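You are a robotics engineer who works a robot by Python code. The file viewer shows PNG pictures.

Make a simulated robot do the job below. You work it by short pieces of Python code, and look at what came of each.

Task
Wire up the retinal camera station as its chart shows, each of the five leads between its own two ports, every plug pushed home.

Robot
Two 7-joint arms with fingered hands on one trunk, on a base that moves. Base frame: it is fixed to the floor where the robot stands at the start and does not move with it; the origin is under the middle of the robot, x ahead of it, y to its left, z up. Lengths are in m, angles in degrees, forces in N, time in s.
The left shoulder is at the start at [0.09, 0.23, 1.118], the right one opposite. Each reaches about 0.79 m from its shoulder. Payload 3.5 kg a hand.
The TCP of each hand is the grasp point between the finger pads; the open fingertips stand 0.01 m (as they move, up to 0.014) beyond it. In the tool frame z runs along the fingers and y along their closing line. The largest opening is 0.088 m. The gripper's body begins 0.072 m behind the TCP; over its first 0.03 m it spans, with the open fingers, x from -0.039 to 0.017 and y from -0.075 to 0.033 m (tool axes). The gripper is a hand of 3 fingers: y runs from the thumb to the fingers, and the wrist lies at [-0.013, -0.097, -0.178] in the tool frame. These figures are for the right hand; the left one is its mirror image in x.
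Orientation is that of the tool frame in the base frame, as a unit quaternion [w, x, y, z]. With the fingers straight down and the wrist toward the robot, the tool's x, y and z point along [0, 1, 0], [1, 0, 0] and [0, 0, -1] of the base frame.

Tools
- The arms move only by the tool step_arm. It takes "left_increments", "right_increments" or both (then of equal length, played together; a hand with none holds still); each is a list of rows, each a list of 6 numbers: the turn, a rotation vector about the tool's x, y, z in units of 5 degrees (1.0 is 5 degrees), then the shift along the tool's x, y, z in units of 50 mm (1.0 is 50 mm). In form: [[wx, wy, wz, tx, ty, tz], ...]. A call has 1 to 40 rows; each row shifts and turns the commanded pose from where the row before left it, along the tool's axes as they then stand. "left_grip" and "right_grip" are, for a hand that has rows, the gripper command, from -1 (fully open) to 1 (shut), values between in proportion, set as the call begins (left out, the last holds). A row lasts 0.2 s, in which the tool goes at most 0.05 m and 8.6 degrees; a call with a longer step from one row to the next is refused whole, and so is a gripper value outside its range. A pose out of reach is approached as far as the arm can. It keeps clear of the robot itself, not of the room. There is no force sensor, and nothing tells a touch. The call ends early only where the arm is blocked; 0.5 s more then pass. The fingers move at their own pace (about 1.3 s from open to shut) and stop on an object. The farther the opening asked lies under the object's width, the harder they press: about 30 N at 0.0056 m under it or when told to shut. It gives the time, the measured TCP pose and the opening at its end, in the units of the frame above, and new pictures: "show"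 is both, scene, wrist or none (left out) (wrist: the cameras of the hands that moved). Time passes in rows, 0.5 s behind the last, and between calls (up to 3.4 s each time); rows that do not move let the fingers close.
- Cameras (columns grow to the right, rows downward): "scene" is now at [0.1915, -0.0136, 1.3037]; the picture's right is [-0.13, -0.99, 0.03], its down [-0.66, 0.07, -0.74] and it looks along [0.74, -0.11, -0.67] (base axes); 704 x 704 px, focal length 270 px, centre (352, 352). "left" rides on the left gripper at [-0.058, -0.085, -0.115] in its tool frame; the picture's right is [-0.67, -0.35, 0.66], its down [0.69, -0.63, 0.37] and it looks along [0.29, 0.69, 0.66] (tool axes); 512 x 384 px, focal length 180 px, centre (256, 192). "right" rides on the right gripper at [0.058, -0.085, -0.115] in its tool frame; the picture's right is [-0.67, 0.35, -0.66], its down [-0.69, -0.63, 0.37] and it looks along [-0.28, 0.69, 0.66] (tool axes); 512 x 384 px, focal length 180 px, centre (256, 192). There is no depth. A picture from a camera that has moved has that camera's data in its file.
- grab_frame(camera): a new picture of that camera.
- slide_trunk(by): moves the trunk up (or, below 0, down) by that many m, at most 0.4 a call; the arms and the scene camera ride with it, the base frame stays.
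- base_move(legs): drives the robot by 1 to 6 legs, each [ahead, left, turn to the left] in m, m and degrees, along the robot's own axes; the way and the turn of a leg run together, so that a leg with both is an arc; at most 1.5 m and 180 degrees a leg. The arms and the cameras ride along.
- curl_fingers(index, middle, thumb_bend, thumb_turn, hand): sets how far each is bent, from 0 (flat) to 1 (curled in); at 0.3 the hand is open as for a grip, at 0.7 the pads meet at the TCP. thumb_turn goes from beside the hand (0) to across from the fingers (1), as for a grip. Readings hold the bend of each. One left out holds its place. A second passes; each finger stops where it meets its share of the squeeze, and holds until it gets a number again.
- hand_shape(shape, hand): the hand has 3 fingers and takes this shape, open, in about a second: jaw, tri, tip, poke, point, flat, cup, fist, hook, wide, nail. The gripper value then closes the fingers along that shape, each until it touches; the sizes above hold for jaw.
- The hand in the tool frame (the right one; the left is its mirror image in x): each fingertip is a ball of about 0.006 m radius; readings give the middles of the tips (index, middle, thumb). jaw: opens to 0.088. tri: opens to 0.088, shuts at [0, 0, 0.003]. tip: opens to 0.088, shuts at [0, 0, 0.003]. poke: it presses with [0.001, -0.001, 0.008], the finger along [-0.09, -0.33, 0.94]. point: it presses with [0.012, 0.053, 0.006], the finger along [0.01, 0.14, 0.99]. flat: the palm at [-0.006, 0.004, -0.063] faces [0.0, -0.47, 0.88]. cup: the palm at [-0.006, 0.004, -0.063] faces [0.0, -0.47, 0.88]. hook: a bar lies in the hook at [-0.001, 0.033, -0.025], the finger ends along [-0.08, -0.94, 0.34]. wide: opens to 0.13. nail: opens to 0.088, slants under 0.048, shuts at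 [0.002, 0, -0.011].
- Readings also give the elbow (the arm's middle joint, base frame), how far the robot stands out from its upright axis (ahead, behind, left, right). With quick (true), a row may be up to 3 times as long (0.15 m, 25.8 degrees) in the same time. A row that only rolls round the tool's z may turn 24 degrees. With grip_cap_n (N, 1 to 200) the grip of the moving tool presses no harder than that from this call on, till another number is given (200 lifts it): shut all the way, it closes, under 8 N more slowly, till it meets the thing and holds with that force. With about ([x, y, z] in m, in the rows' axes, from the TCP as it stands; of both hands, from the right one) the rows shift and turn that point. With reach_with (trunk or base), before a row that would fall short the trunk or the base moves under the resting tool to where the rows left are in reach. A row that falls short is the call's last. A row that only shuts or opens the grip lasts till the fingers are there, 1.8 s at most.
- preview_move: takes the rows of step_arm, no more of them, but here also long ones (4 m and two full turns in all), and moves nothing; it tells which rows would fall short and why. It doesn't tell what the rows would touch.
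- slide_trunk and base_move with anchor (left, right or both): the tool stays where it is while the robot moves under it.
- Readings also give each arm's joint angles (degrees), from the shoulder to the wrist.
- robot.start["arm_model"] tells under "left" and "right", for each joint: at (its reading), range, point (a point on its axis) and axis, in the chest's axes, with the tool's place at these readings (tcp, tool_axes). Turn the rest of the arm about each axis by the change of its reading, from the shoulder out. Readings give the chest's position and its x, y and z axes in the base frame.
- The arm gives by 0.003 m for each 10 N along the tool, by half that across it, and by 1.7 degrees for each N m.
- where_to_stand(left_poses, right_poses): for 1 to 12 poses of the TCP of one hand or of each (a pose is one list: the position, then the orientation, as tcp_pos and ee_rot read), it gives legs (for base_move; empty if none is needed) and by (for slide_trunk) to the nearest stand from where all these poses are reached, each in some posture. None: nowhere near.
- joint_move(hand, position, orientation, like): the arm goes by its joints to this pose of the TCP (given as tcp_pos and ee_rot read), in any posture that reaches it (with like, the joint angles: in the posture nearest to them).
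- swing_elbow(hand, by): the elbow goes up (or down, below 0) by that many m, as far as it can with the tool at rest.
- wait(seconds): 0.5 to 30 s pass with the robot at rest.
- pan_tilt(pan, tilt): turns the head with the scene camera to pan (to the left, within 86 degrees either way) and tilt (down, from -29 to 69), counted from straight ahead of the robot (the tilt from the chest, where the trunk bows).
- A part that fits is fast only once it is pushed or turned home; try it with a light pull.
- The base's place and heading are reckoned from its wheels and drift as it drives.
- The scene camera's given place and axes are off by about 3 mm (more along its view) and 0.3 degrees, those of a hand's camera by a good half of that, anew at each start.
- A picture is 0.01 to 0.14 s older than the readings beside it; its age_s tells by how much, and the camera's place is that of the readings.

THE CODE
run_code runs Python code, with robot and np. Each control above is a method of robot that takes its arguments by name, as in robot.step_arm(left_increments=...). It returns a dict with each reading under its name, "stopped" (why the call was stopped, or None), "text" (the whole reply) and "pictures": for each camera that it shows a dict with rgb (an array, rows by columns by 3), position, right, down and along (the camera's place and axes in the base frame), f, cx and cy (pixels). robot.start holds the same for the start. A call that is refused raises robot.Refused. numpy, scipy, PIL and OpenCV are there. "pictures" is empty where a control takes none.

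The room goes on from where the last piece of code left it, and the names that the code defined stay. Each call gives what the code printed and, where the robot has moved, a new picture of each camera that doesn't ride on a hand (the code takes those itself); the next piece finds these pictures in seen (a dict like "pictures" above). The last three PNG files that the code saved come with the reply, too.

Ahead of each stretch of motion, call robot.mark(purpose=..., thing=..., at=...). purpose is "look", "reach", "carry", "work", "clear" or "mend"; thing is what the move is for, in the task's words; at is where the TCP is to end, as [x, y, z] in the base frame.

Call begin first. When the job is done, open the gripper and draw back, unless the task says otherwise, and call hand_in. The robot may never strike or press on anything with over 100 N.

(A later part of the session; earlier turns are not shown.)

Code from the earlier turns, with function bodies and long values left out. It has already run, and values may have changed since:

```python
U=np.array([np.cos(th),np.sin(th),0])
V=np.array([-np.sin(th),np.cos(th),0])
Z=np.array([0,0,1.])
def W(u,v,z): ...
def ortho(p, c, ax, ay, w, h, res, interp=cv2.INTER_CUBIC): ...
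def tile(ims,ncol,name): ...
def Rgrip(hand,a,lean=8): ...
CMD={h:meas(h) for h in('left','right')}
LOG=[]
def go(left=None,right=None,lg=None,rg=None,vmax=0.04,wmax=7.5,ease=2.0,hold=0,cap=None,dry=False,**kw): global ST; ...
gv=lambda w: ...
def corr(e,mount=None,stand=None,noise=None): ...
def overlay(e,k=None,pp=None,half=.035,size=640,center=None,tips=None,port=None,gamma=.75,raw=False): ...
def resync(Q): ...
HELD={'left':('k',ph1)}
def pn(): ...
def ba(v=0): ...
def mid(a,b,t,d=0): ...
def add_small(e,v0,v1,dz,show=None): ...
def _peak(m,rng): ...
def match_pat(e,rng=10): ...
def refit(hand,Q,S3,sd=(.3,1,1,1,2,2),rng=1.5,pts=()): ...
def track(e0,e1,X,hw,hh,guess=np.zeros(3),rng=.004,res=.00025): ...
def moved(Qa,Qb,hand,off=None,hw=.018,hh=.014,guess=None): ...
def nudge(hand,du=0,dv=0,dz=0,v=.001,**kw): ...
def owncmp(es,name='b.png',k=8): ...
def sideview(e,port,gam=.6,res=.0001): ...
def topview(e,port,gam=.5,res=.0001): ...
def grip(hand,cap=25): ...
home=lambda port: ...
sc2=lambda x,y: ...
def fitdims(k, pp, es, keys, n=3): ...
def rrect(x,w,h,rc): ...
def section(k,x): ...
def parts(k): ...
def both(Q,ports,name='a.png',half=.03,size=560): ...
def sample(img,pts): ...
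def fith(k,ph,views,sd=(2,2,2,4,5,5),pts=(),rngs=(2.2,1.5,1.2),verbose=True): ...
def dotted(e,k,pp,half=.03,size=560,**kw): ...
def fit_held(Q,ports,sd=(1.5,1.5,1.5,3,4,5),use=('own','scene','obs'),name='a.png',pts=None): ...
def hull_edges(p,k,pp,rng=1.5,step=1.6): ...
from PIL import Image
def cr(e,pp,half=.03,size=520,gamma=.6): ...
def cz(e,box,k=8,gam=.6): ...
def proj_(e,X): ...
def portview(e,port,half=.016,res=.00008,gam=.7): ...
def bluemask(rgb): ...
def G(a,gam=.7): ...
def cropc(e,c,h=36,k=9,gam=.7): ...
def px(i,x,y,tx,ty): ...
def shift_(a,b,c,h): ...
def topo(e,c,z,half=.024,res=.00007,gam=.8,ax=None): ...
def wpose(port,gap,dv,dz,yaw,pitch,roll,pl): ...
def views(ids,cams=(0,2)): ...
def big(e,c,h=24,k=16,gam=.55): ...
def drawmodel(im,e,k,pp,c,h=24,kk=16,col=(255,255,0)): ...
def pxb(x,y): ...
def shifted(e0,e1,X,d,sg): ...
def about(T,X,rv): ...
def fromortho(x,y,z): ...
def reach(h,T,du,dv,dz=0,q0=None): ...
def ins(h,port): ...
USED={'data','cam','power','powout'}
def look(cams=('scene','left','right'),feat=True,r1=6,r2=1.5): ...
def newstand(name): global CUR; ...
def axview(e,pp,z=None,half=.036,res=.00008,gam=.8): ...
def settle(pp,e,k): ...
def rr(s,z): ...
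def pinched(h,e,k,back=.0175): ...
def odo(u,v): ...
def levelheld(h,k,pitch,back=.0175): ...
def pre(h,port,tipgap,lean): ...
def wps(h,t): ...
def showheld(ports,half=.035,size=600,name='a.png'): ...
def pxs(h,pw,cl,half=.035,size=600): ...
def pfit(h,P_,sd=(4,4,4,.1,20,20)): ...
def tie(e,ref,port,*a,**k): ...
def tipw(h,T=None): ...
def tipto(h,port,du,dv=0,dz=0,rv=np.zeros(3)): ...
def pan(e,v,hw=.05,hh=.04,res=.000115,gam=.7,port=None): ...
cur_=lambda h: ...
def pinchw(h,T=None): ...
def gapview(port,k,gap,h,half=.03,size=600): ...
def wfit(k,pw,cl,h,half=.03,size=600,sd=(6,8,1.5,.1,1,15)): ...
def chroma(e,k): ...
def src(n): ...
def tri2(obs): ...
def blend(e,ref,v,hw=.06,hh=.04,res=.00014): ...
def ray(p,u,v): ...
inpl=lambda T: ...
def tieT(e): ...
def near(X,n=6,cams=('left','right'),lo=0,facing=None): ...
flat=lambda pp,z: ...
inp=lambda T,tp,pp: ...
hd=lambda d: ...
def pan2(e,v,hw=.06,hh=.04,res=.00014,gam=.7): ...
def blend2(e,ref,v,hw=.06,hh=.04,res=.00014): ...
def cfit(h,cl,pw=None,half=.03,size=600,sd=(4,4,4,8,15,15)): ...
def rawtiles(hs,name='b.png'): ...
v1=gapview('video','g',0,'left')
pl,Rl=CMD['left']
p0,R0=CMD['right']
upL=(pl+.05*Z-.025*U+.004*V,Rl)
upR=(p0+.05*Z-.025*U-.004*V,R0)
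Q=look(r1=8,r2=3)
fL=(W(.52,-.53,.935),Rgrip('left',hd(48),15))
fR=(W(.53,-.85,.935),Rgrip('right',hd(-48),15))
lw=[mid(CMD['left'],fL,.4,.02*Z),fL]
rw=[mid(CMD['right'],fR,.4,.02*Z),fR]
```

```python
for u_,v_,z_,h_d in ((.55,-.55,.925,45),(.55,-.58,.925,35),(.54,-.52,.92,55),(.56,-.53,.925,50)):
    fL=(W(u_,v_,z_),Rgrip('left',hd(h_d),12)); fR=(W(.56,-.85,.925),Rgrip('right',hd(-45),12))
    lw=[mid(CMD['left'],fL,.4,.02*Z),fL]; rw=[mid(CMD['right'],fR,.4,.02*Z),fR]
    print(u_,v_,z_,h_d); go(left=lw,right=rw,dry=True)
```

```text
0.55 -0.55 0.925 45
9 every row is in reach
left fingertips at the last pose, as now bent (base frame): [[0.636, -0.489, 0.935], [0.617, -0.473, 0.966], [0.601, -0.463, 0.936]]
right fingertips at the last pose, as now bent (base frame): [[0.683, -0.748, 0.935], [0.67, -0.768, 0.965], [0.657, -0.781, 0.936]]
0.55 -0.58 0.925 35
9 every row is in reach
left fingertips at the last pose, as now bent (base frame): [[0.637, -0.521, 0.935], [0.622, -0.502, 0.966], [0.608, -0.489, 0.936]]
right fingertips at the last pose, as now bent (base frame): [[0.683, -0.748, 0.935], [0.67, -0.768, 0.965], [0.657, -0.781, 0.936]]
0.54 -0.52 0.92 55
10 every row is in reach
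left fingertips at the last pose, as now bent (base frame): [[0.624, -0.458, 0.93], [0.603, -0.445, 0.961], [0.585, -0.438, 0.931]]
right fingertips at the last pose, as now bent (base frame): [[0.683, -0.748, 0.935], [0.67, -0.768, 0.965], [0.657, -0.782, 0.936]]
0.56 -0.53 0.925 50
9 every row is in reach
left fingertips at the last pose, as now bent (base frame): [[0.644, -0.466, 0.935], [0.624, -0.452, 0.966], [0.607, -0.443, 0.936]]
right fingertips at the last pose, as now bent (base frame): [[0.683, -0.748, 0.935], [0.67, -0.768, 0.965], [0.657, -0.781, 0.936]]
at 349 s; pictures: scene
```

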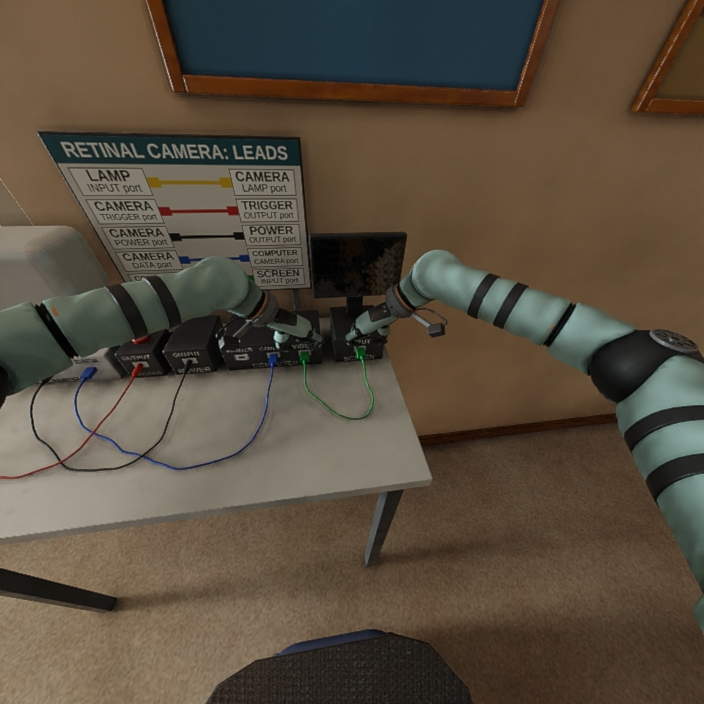

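```python
fL=(W(.54,-.52,.925),Rgrip('left',hd(55),12)); fR=(W(.56,-.85,.925),Rgrip('right',hd(-45),12))
lw=[mid(CMD['left'],fL,.4,.02*Z),fL]; rw=[mid(CMD['right'],fR,.4,.02*Z),fR]
robot.mark(purpose='clear',thing='retinal camera station',at=fR[0].tolist())
go(left=lw,right=rw,lg=-1,rg=-1,vmax=.035,wmax=7.5)
Q=look(r1=8,r2=3); ba(2)
tile([G(Q['left']['raw']['rgb']).resize((900,675),Image.BICUBIC),G(Q['right']['raw']['rgb']).resize((900,675),Image.BICUBIC)],2,'a.png')
```

```text
left uvz [ 0.5395 -0.5212  0.925 ] err [-0.5 -1.2 -0. ] rot [-0.1 -0.3  0.2] w 0.0795 q [  59   69  -40  144   84 -102   77]
right uvz [ 0.5595 -0.8496  0.9246] err [-0.5  0.4 -0.4] rot [ 0.3  0.  -0.1] w 0.0879 q [ 91  82 -79 138  76 -63  58]
t 352.0 stopped None
359 scene 48 0 ['printer(-0.2,0.2)']
360 left 18 4 []
361 right 26 2 ['printer(-0.3,1.3)']
360 s161 left 22 rms 0.02 [-0.3 -0.8  0.4 -0.1 -0.2 -0.3]
361 s161 right 29 rms 0.02 [ 0.2  0.1 -0.6 -0.2  2.   0.2]
at 355 s; pictures: scene, a.png
```

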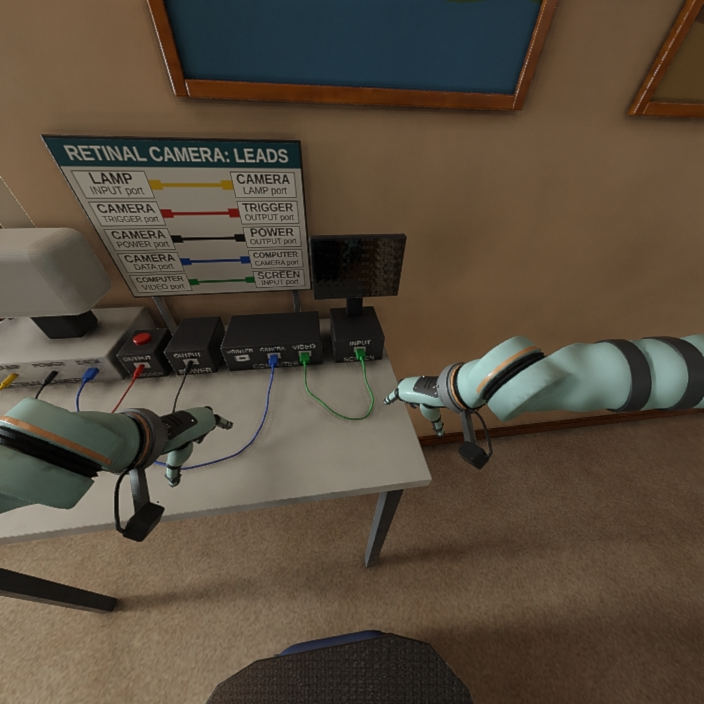

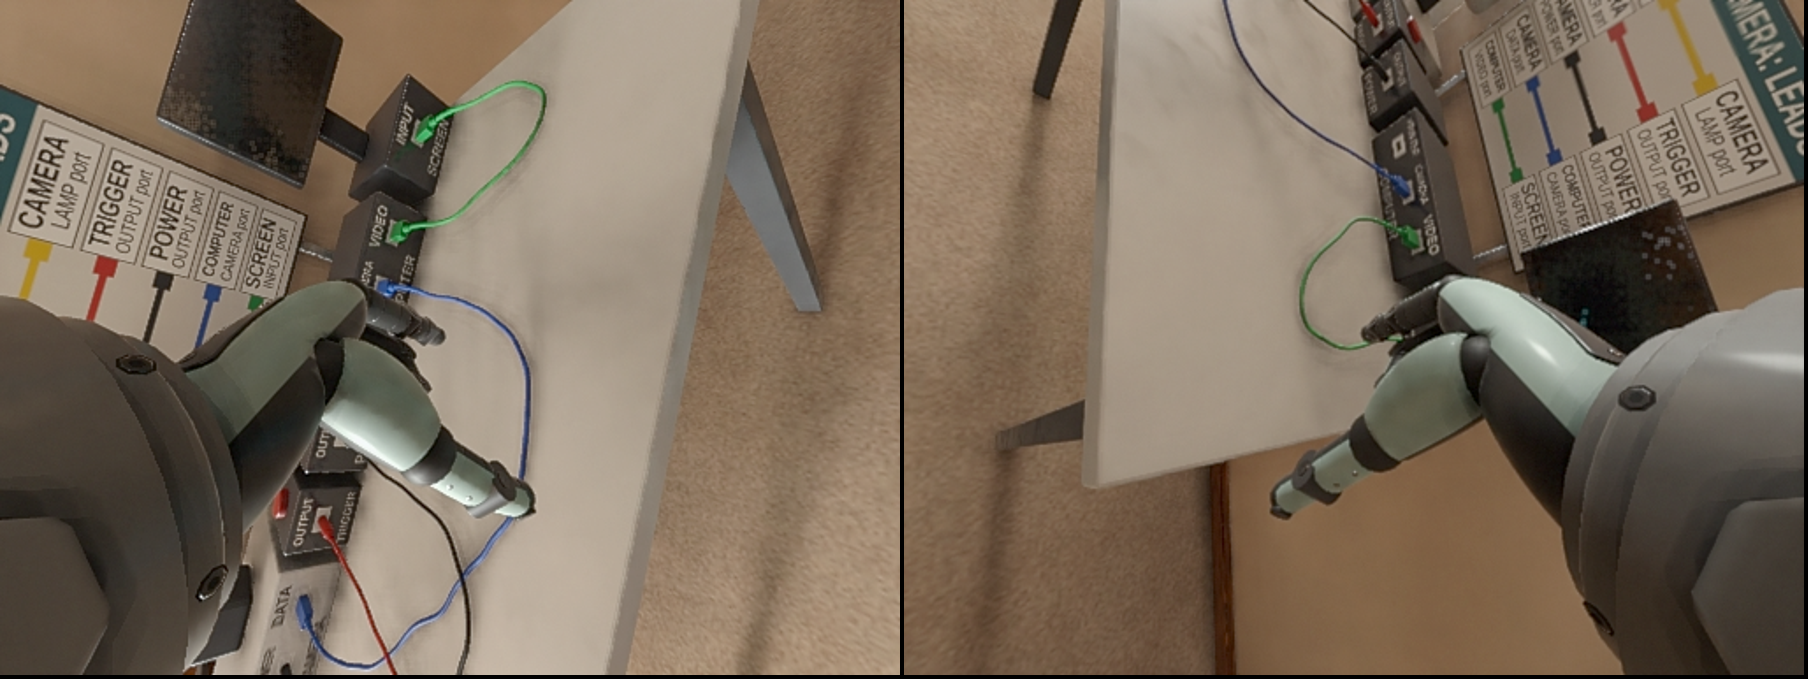

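```python
robot.mark(purpose='look',thing='retinal camera station, all five leads',at=fL[0].tolist())
r=robot.pan_tilt(pan=22,tilt=30); ST=r; LOG.append(r)
Qs=look(('scene',),r1=14,r2=5); ba(2); e=Qs['scene']
pairs=[('lampin','y'),('trig','r'),('lamp','y'),('power','k'),('data','b'),('trigout','r'),('powout','k'),('cam','b'),('video','g'),('screen','g')]
tile([overlay(e,k,home(p),half=.03,size=370,port=p,gamma=.6) for p,k in pairs],5,'a.png')
G(ortho(corr(e),W(.70,-.38,.86),-V,-U,1.08,.46,.00058)).save('b.png')
```

```text
362 scene 48 0 ['printer(-0.9,1.0)']
361 s161 right 29 rms 0.02 [ 0.3  0.1 -0.6 -0.2  2.   0.2]
362 s162 scene 49 rms 0.03 [-0.7  0.1  0.2 -0.1  0.2  0.4]
at 358 s; pictures: scene, a.png, b.png
```

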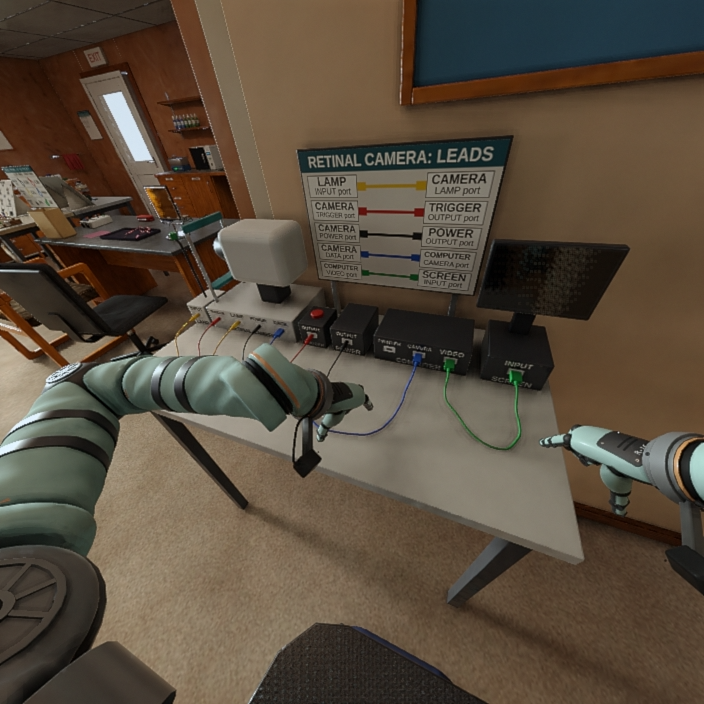

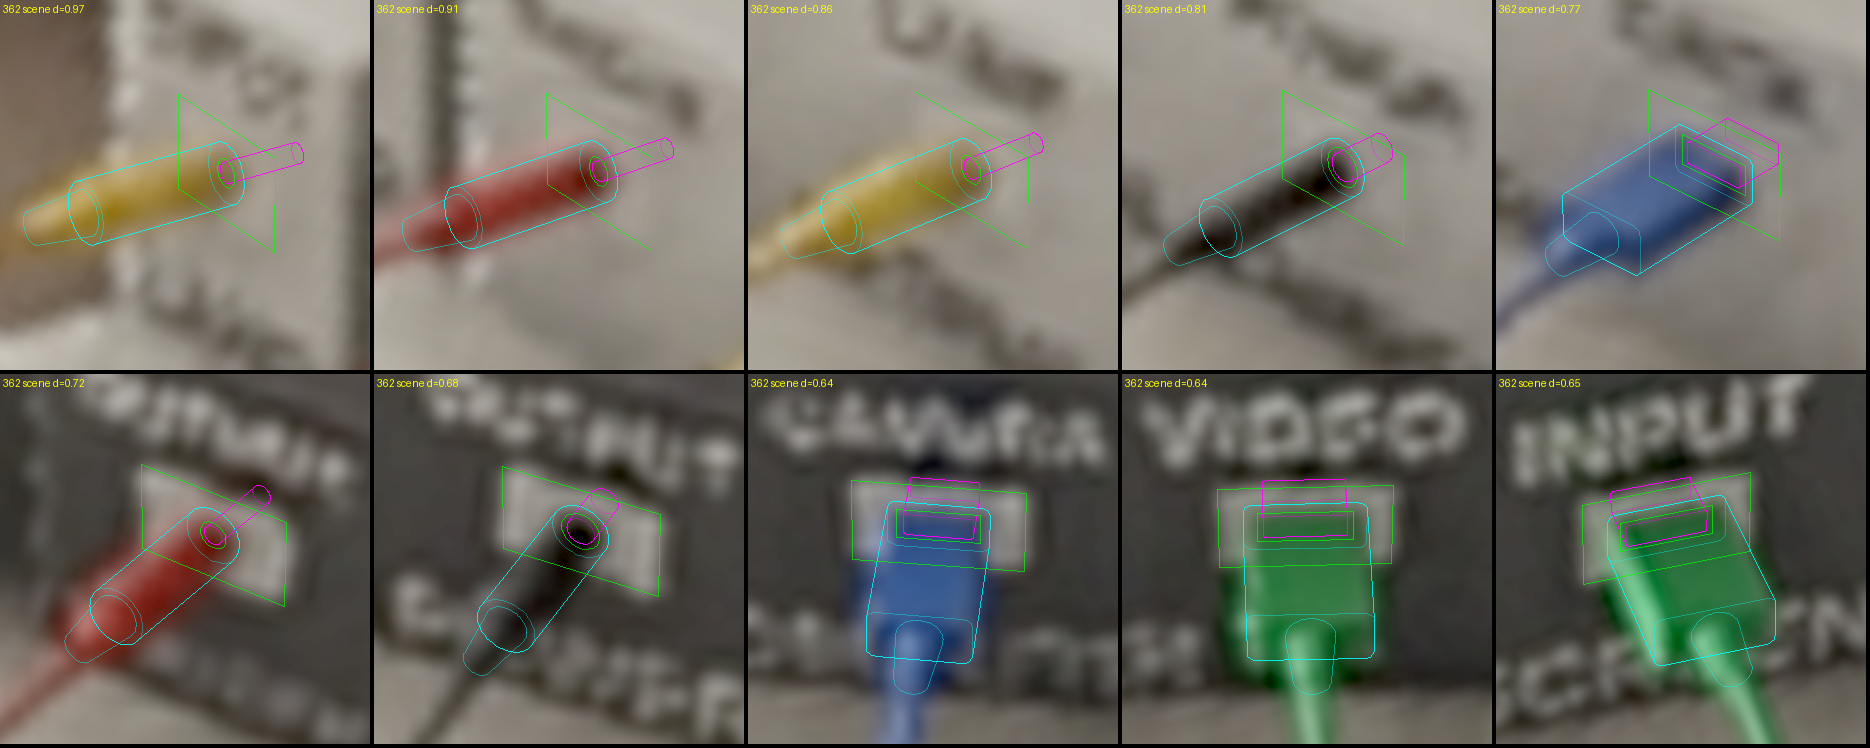

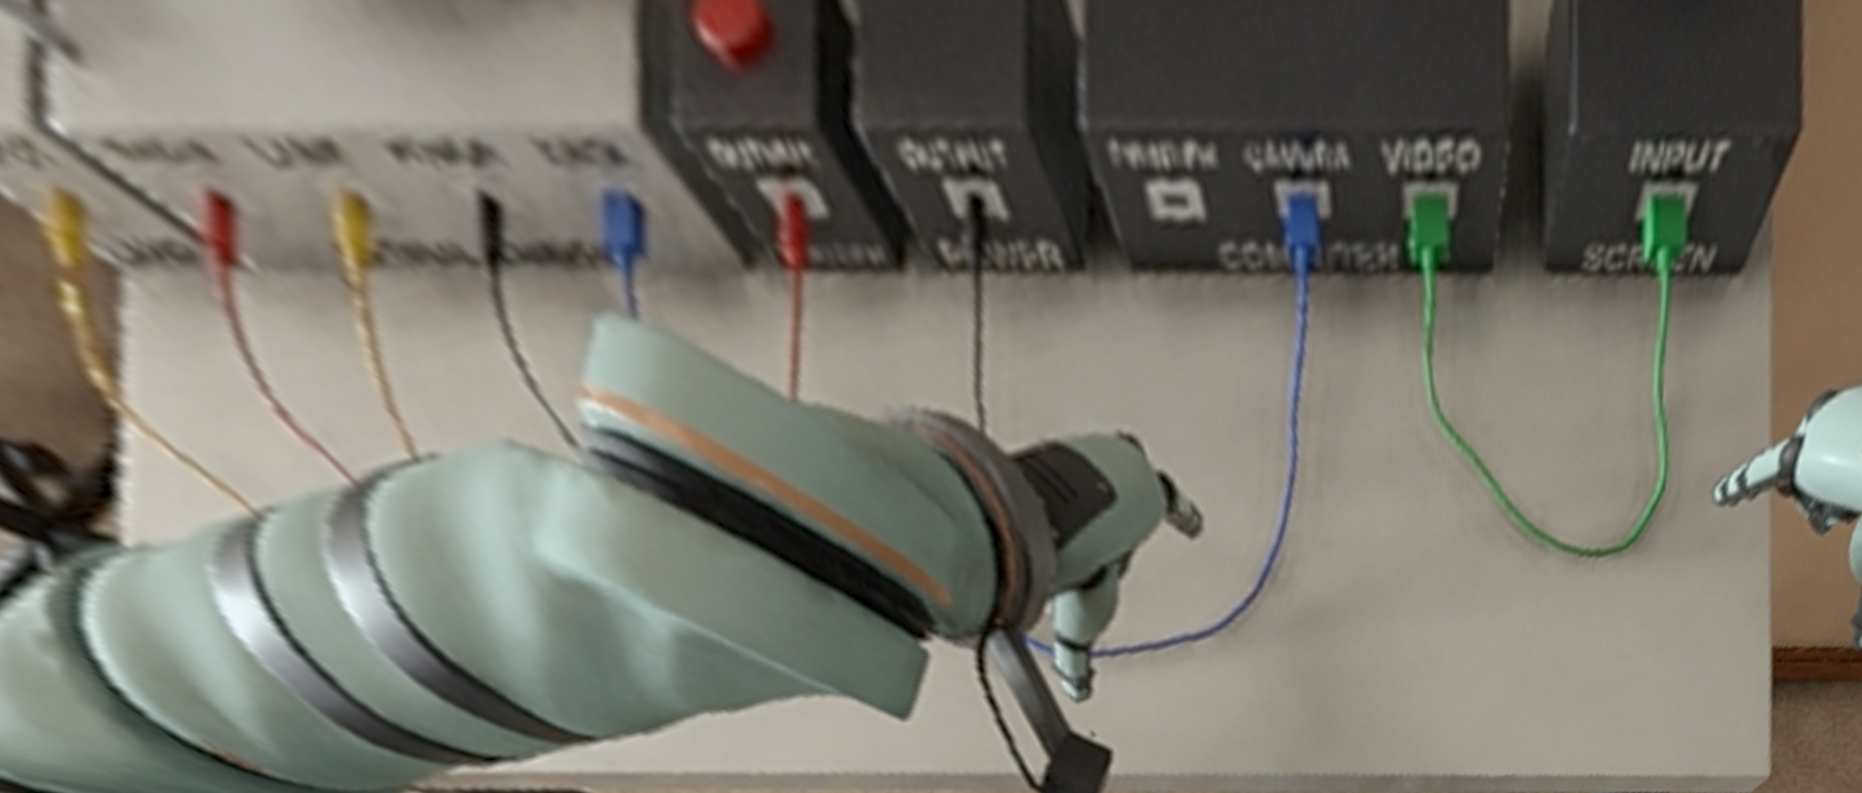

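Request:
hand_in()

```text
Handed in.
```

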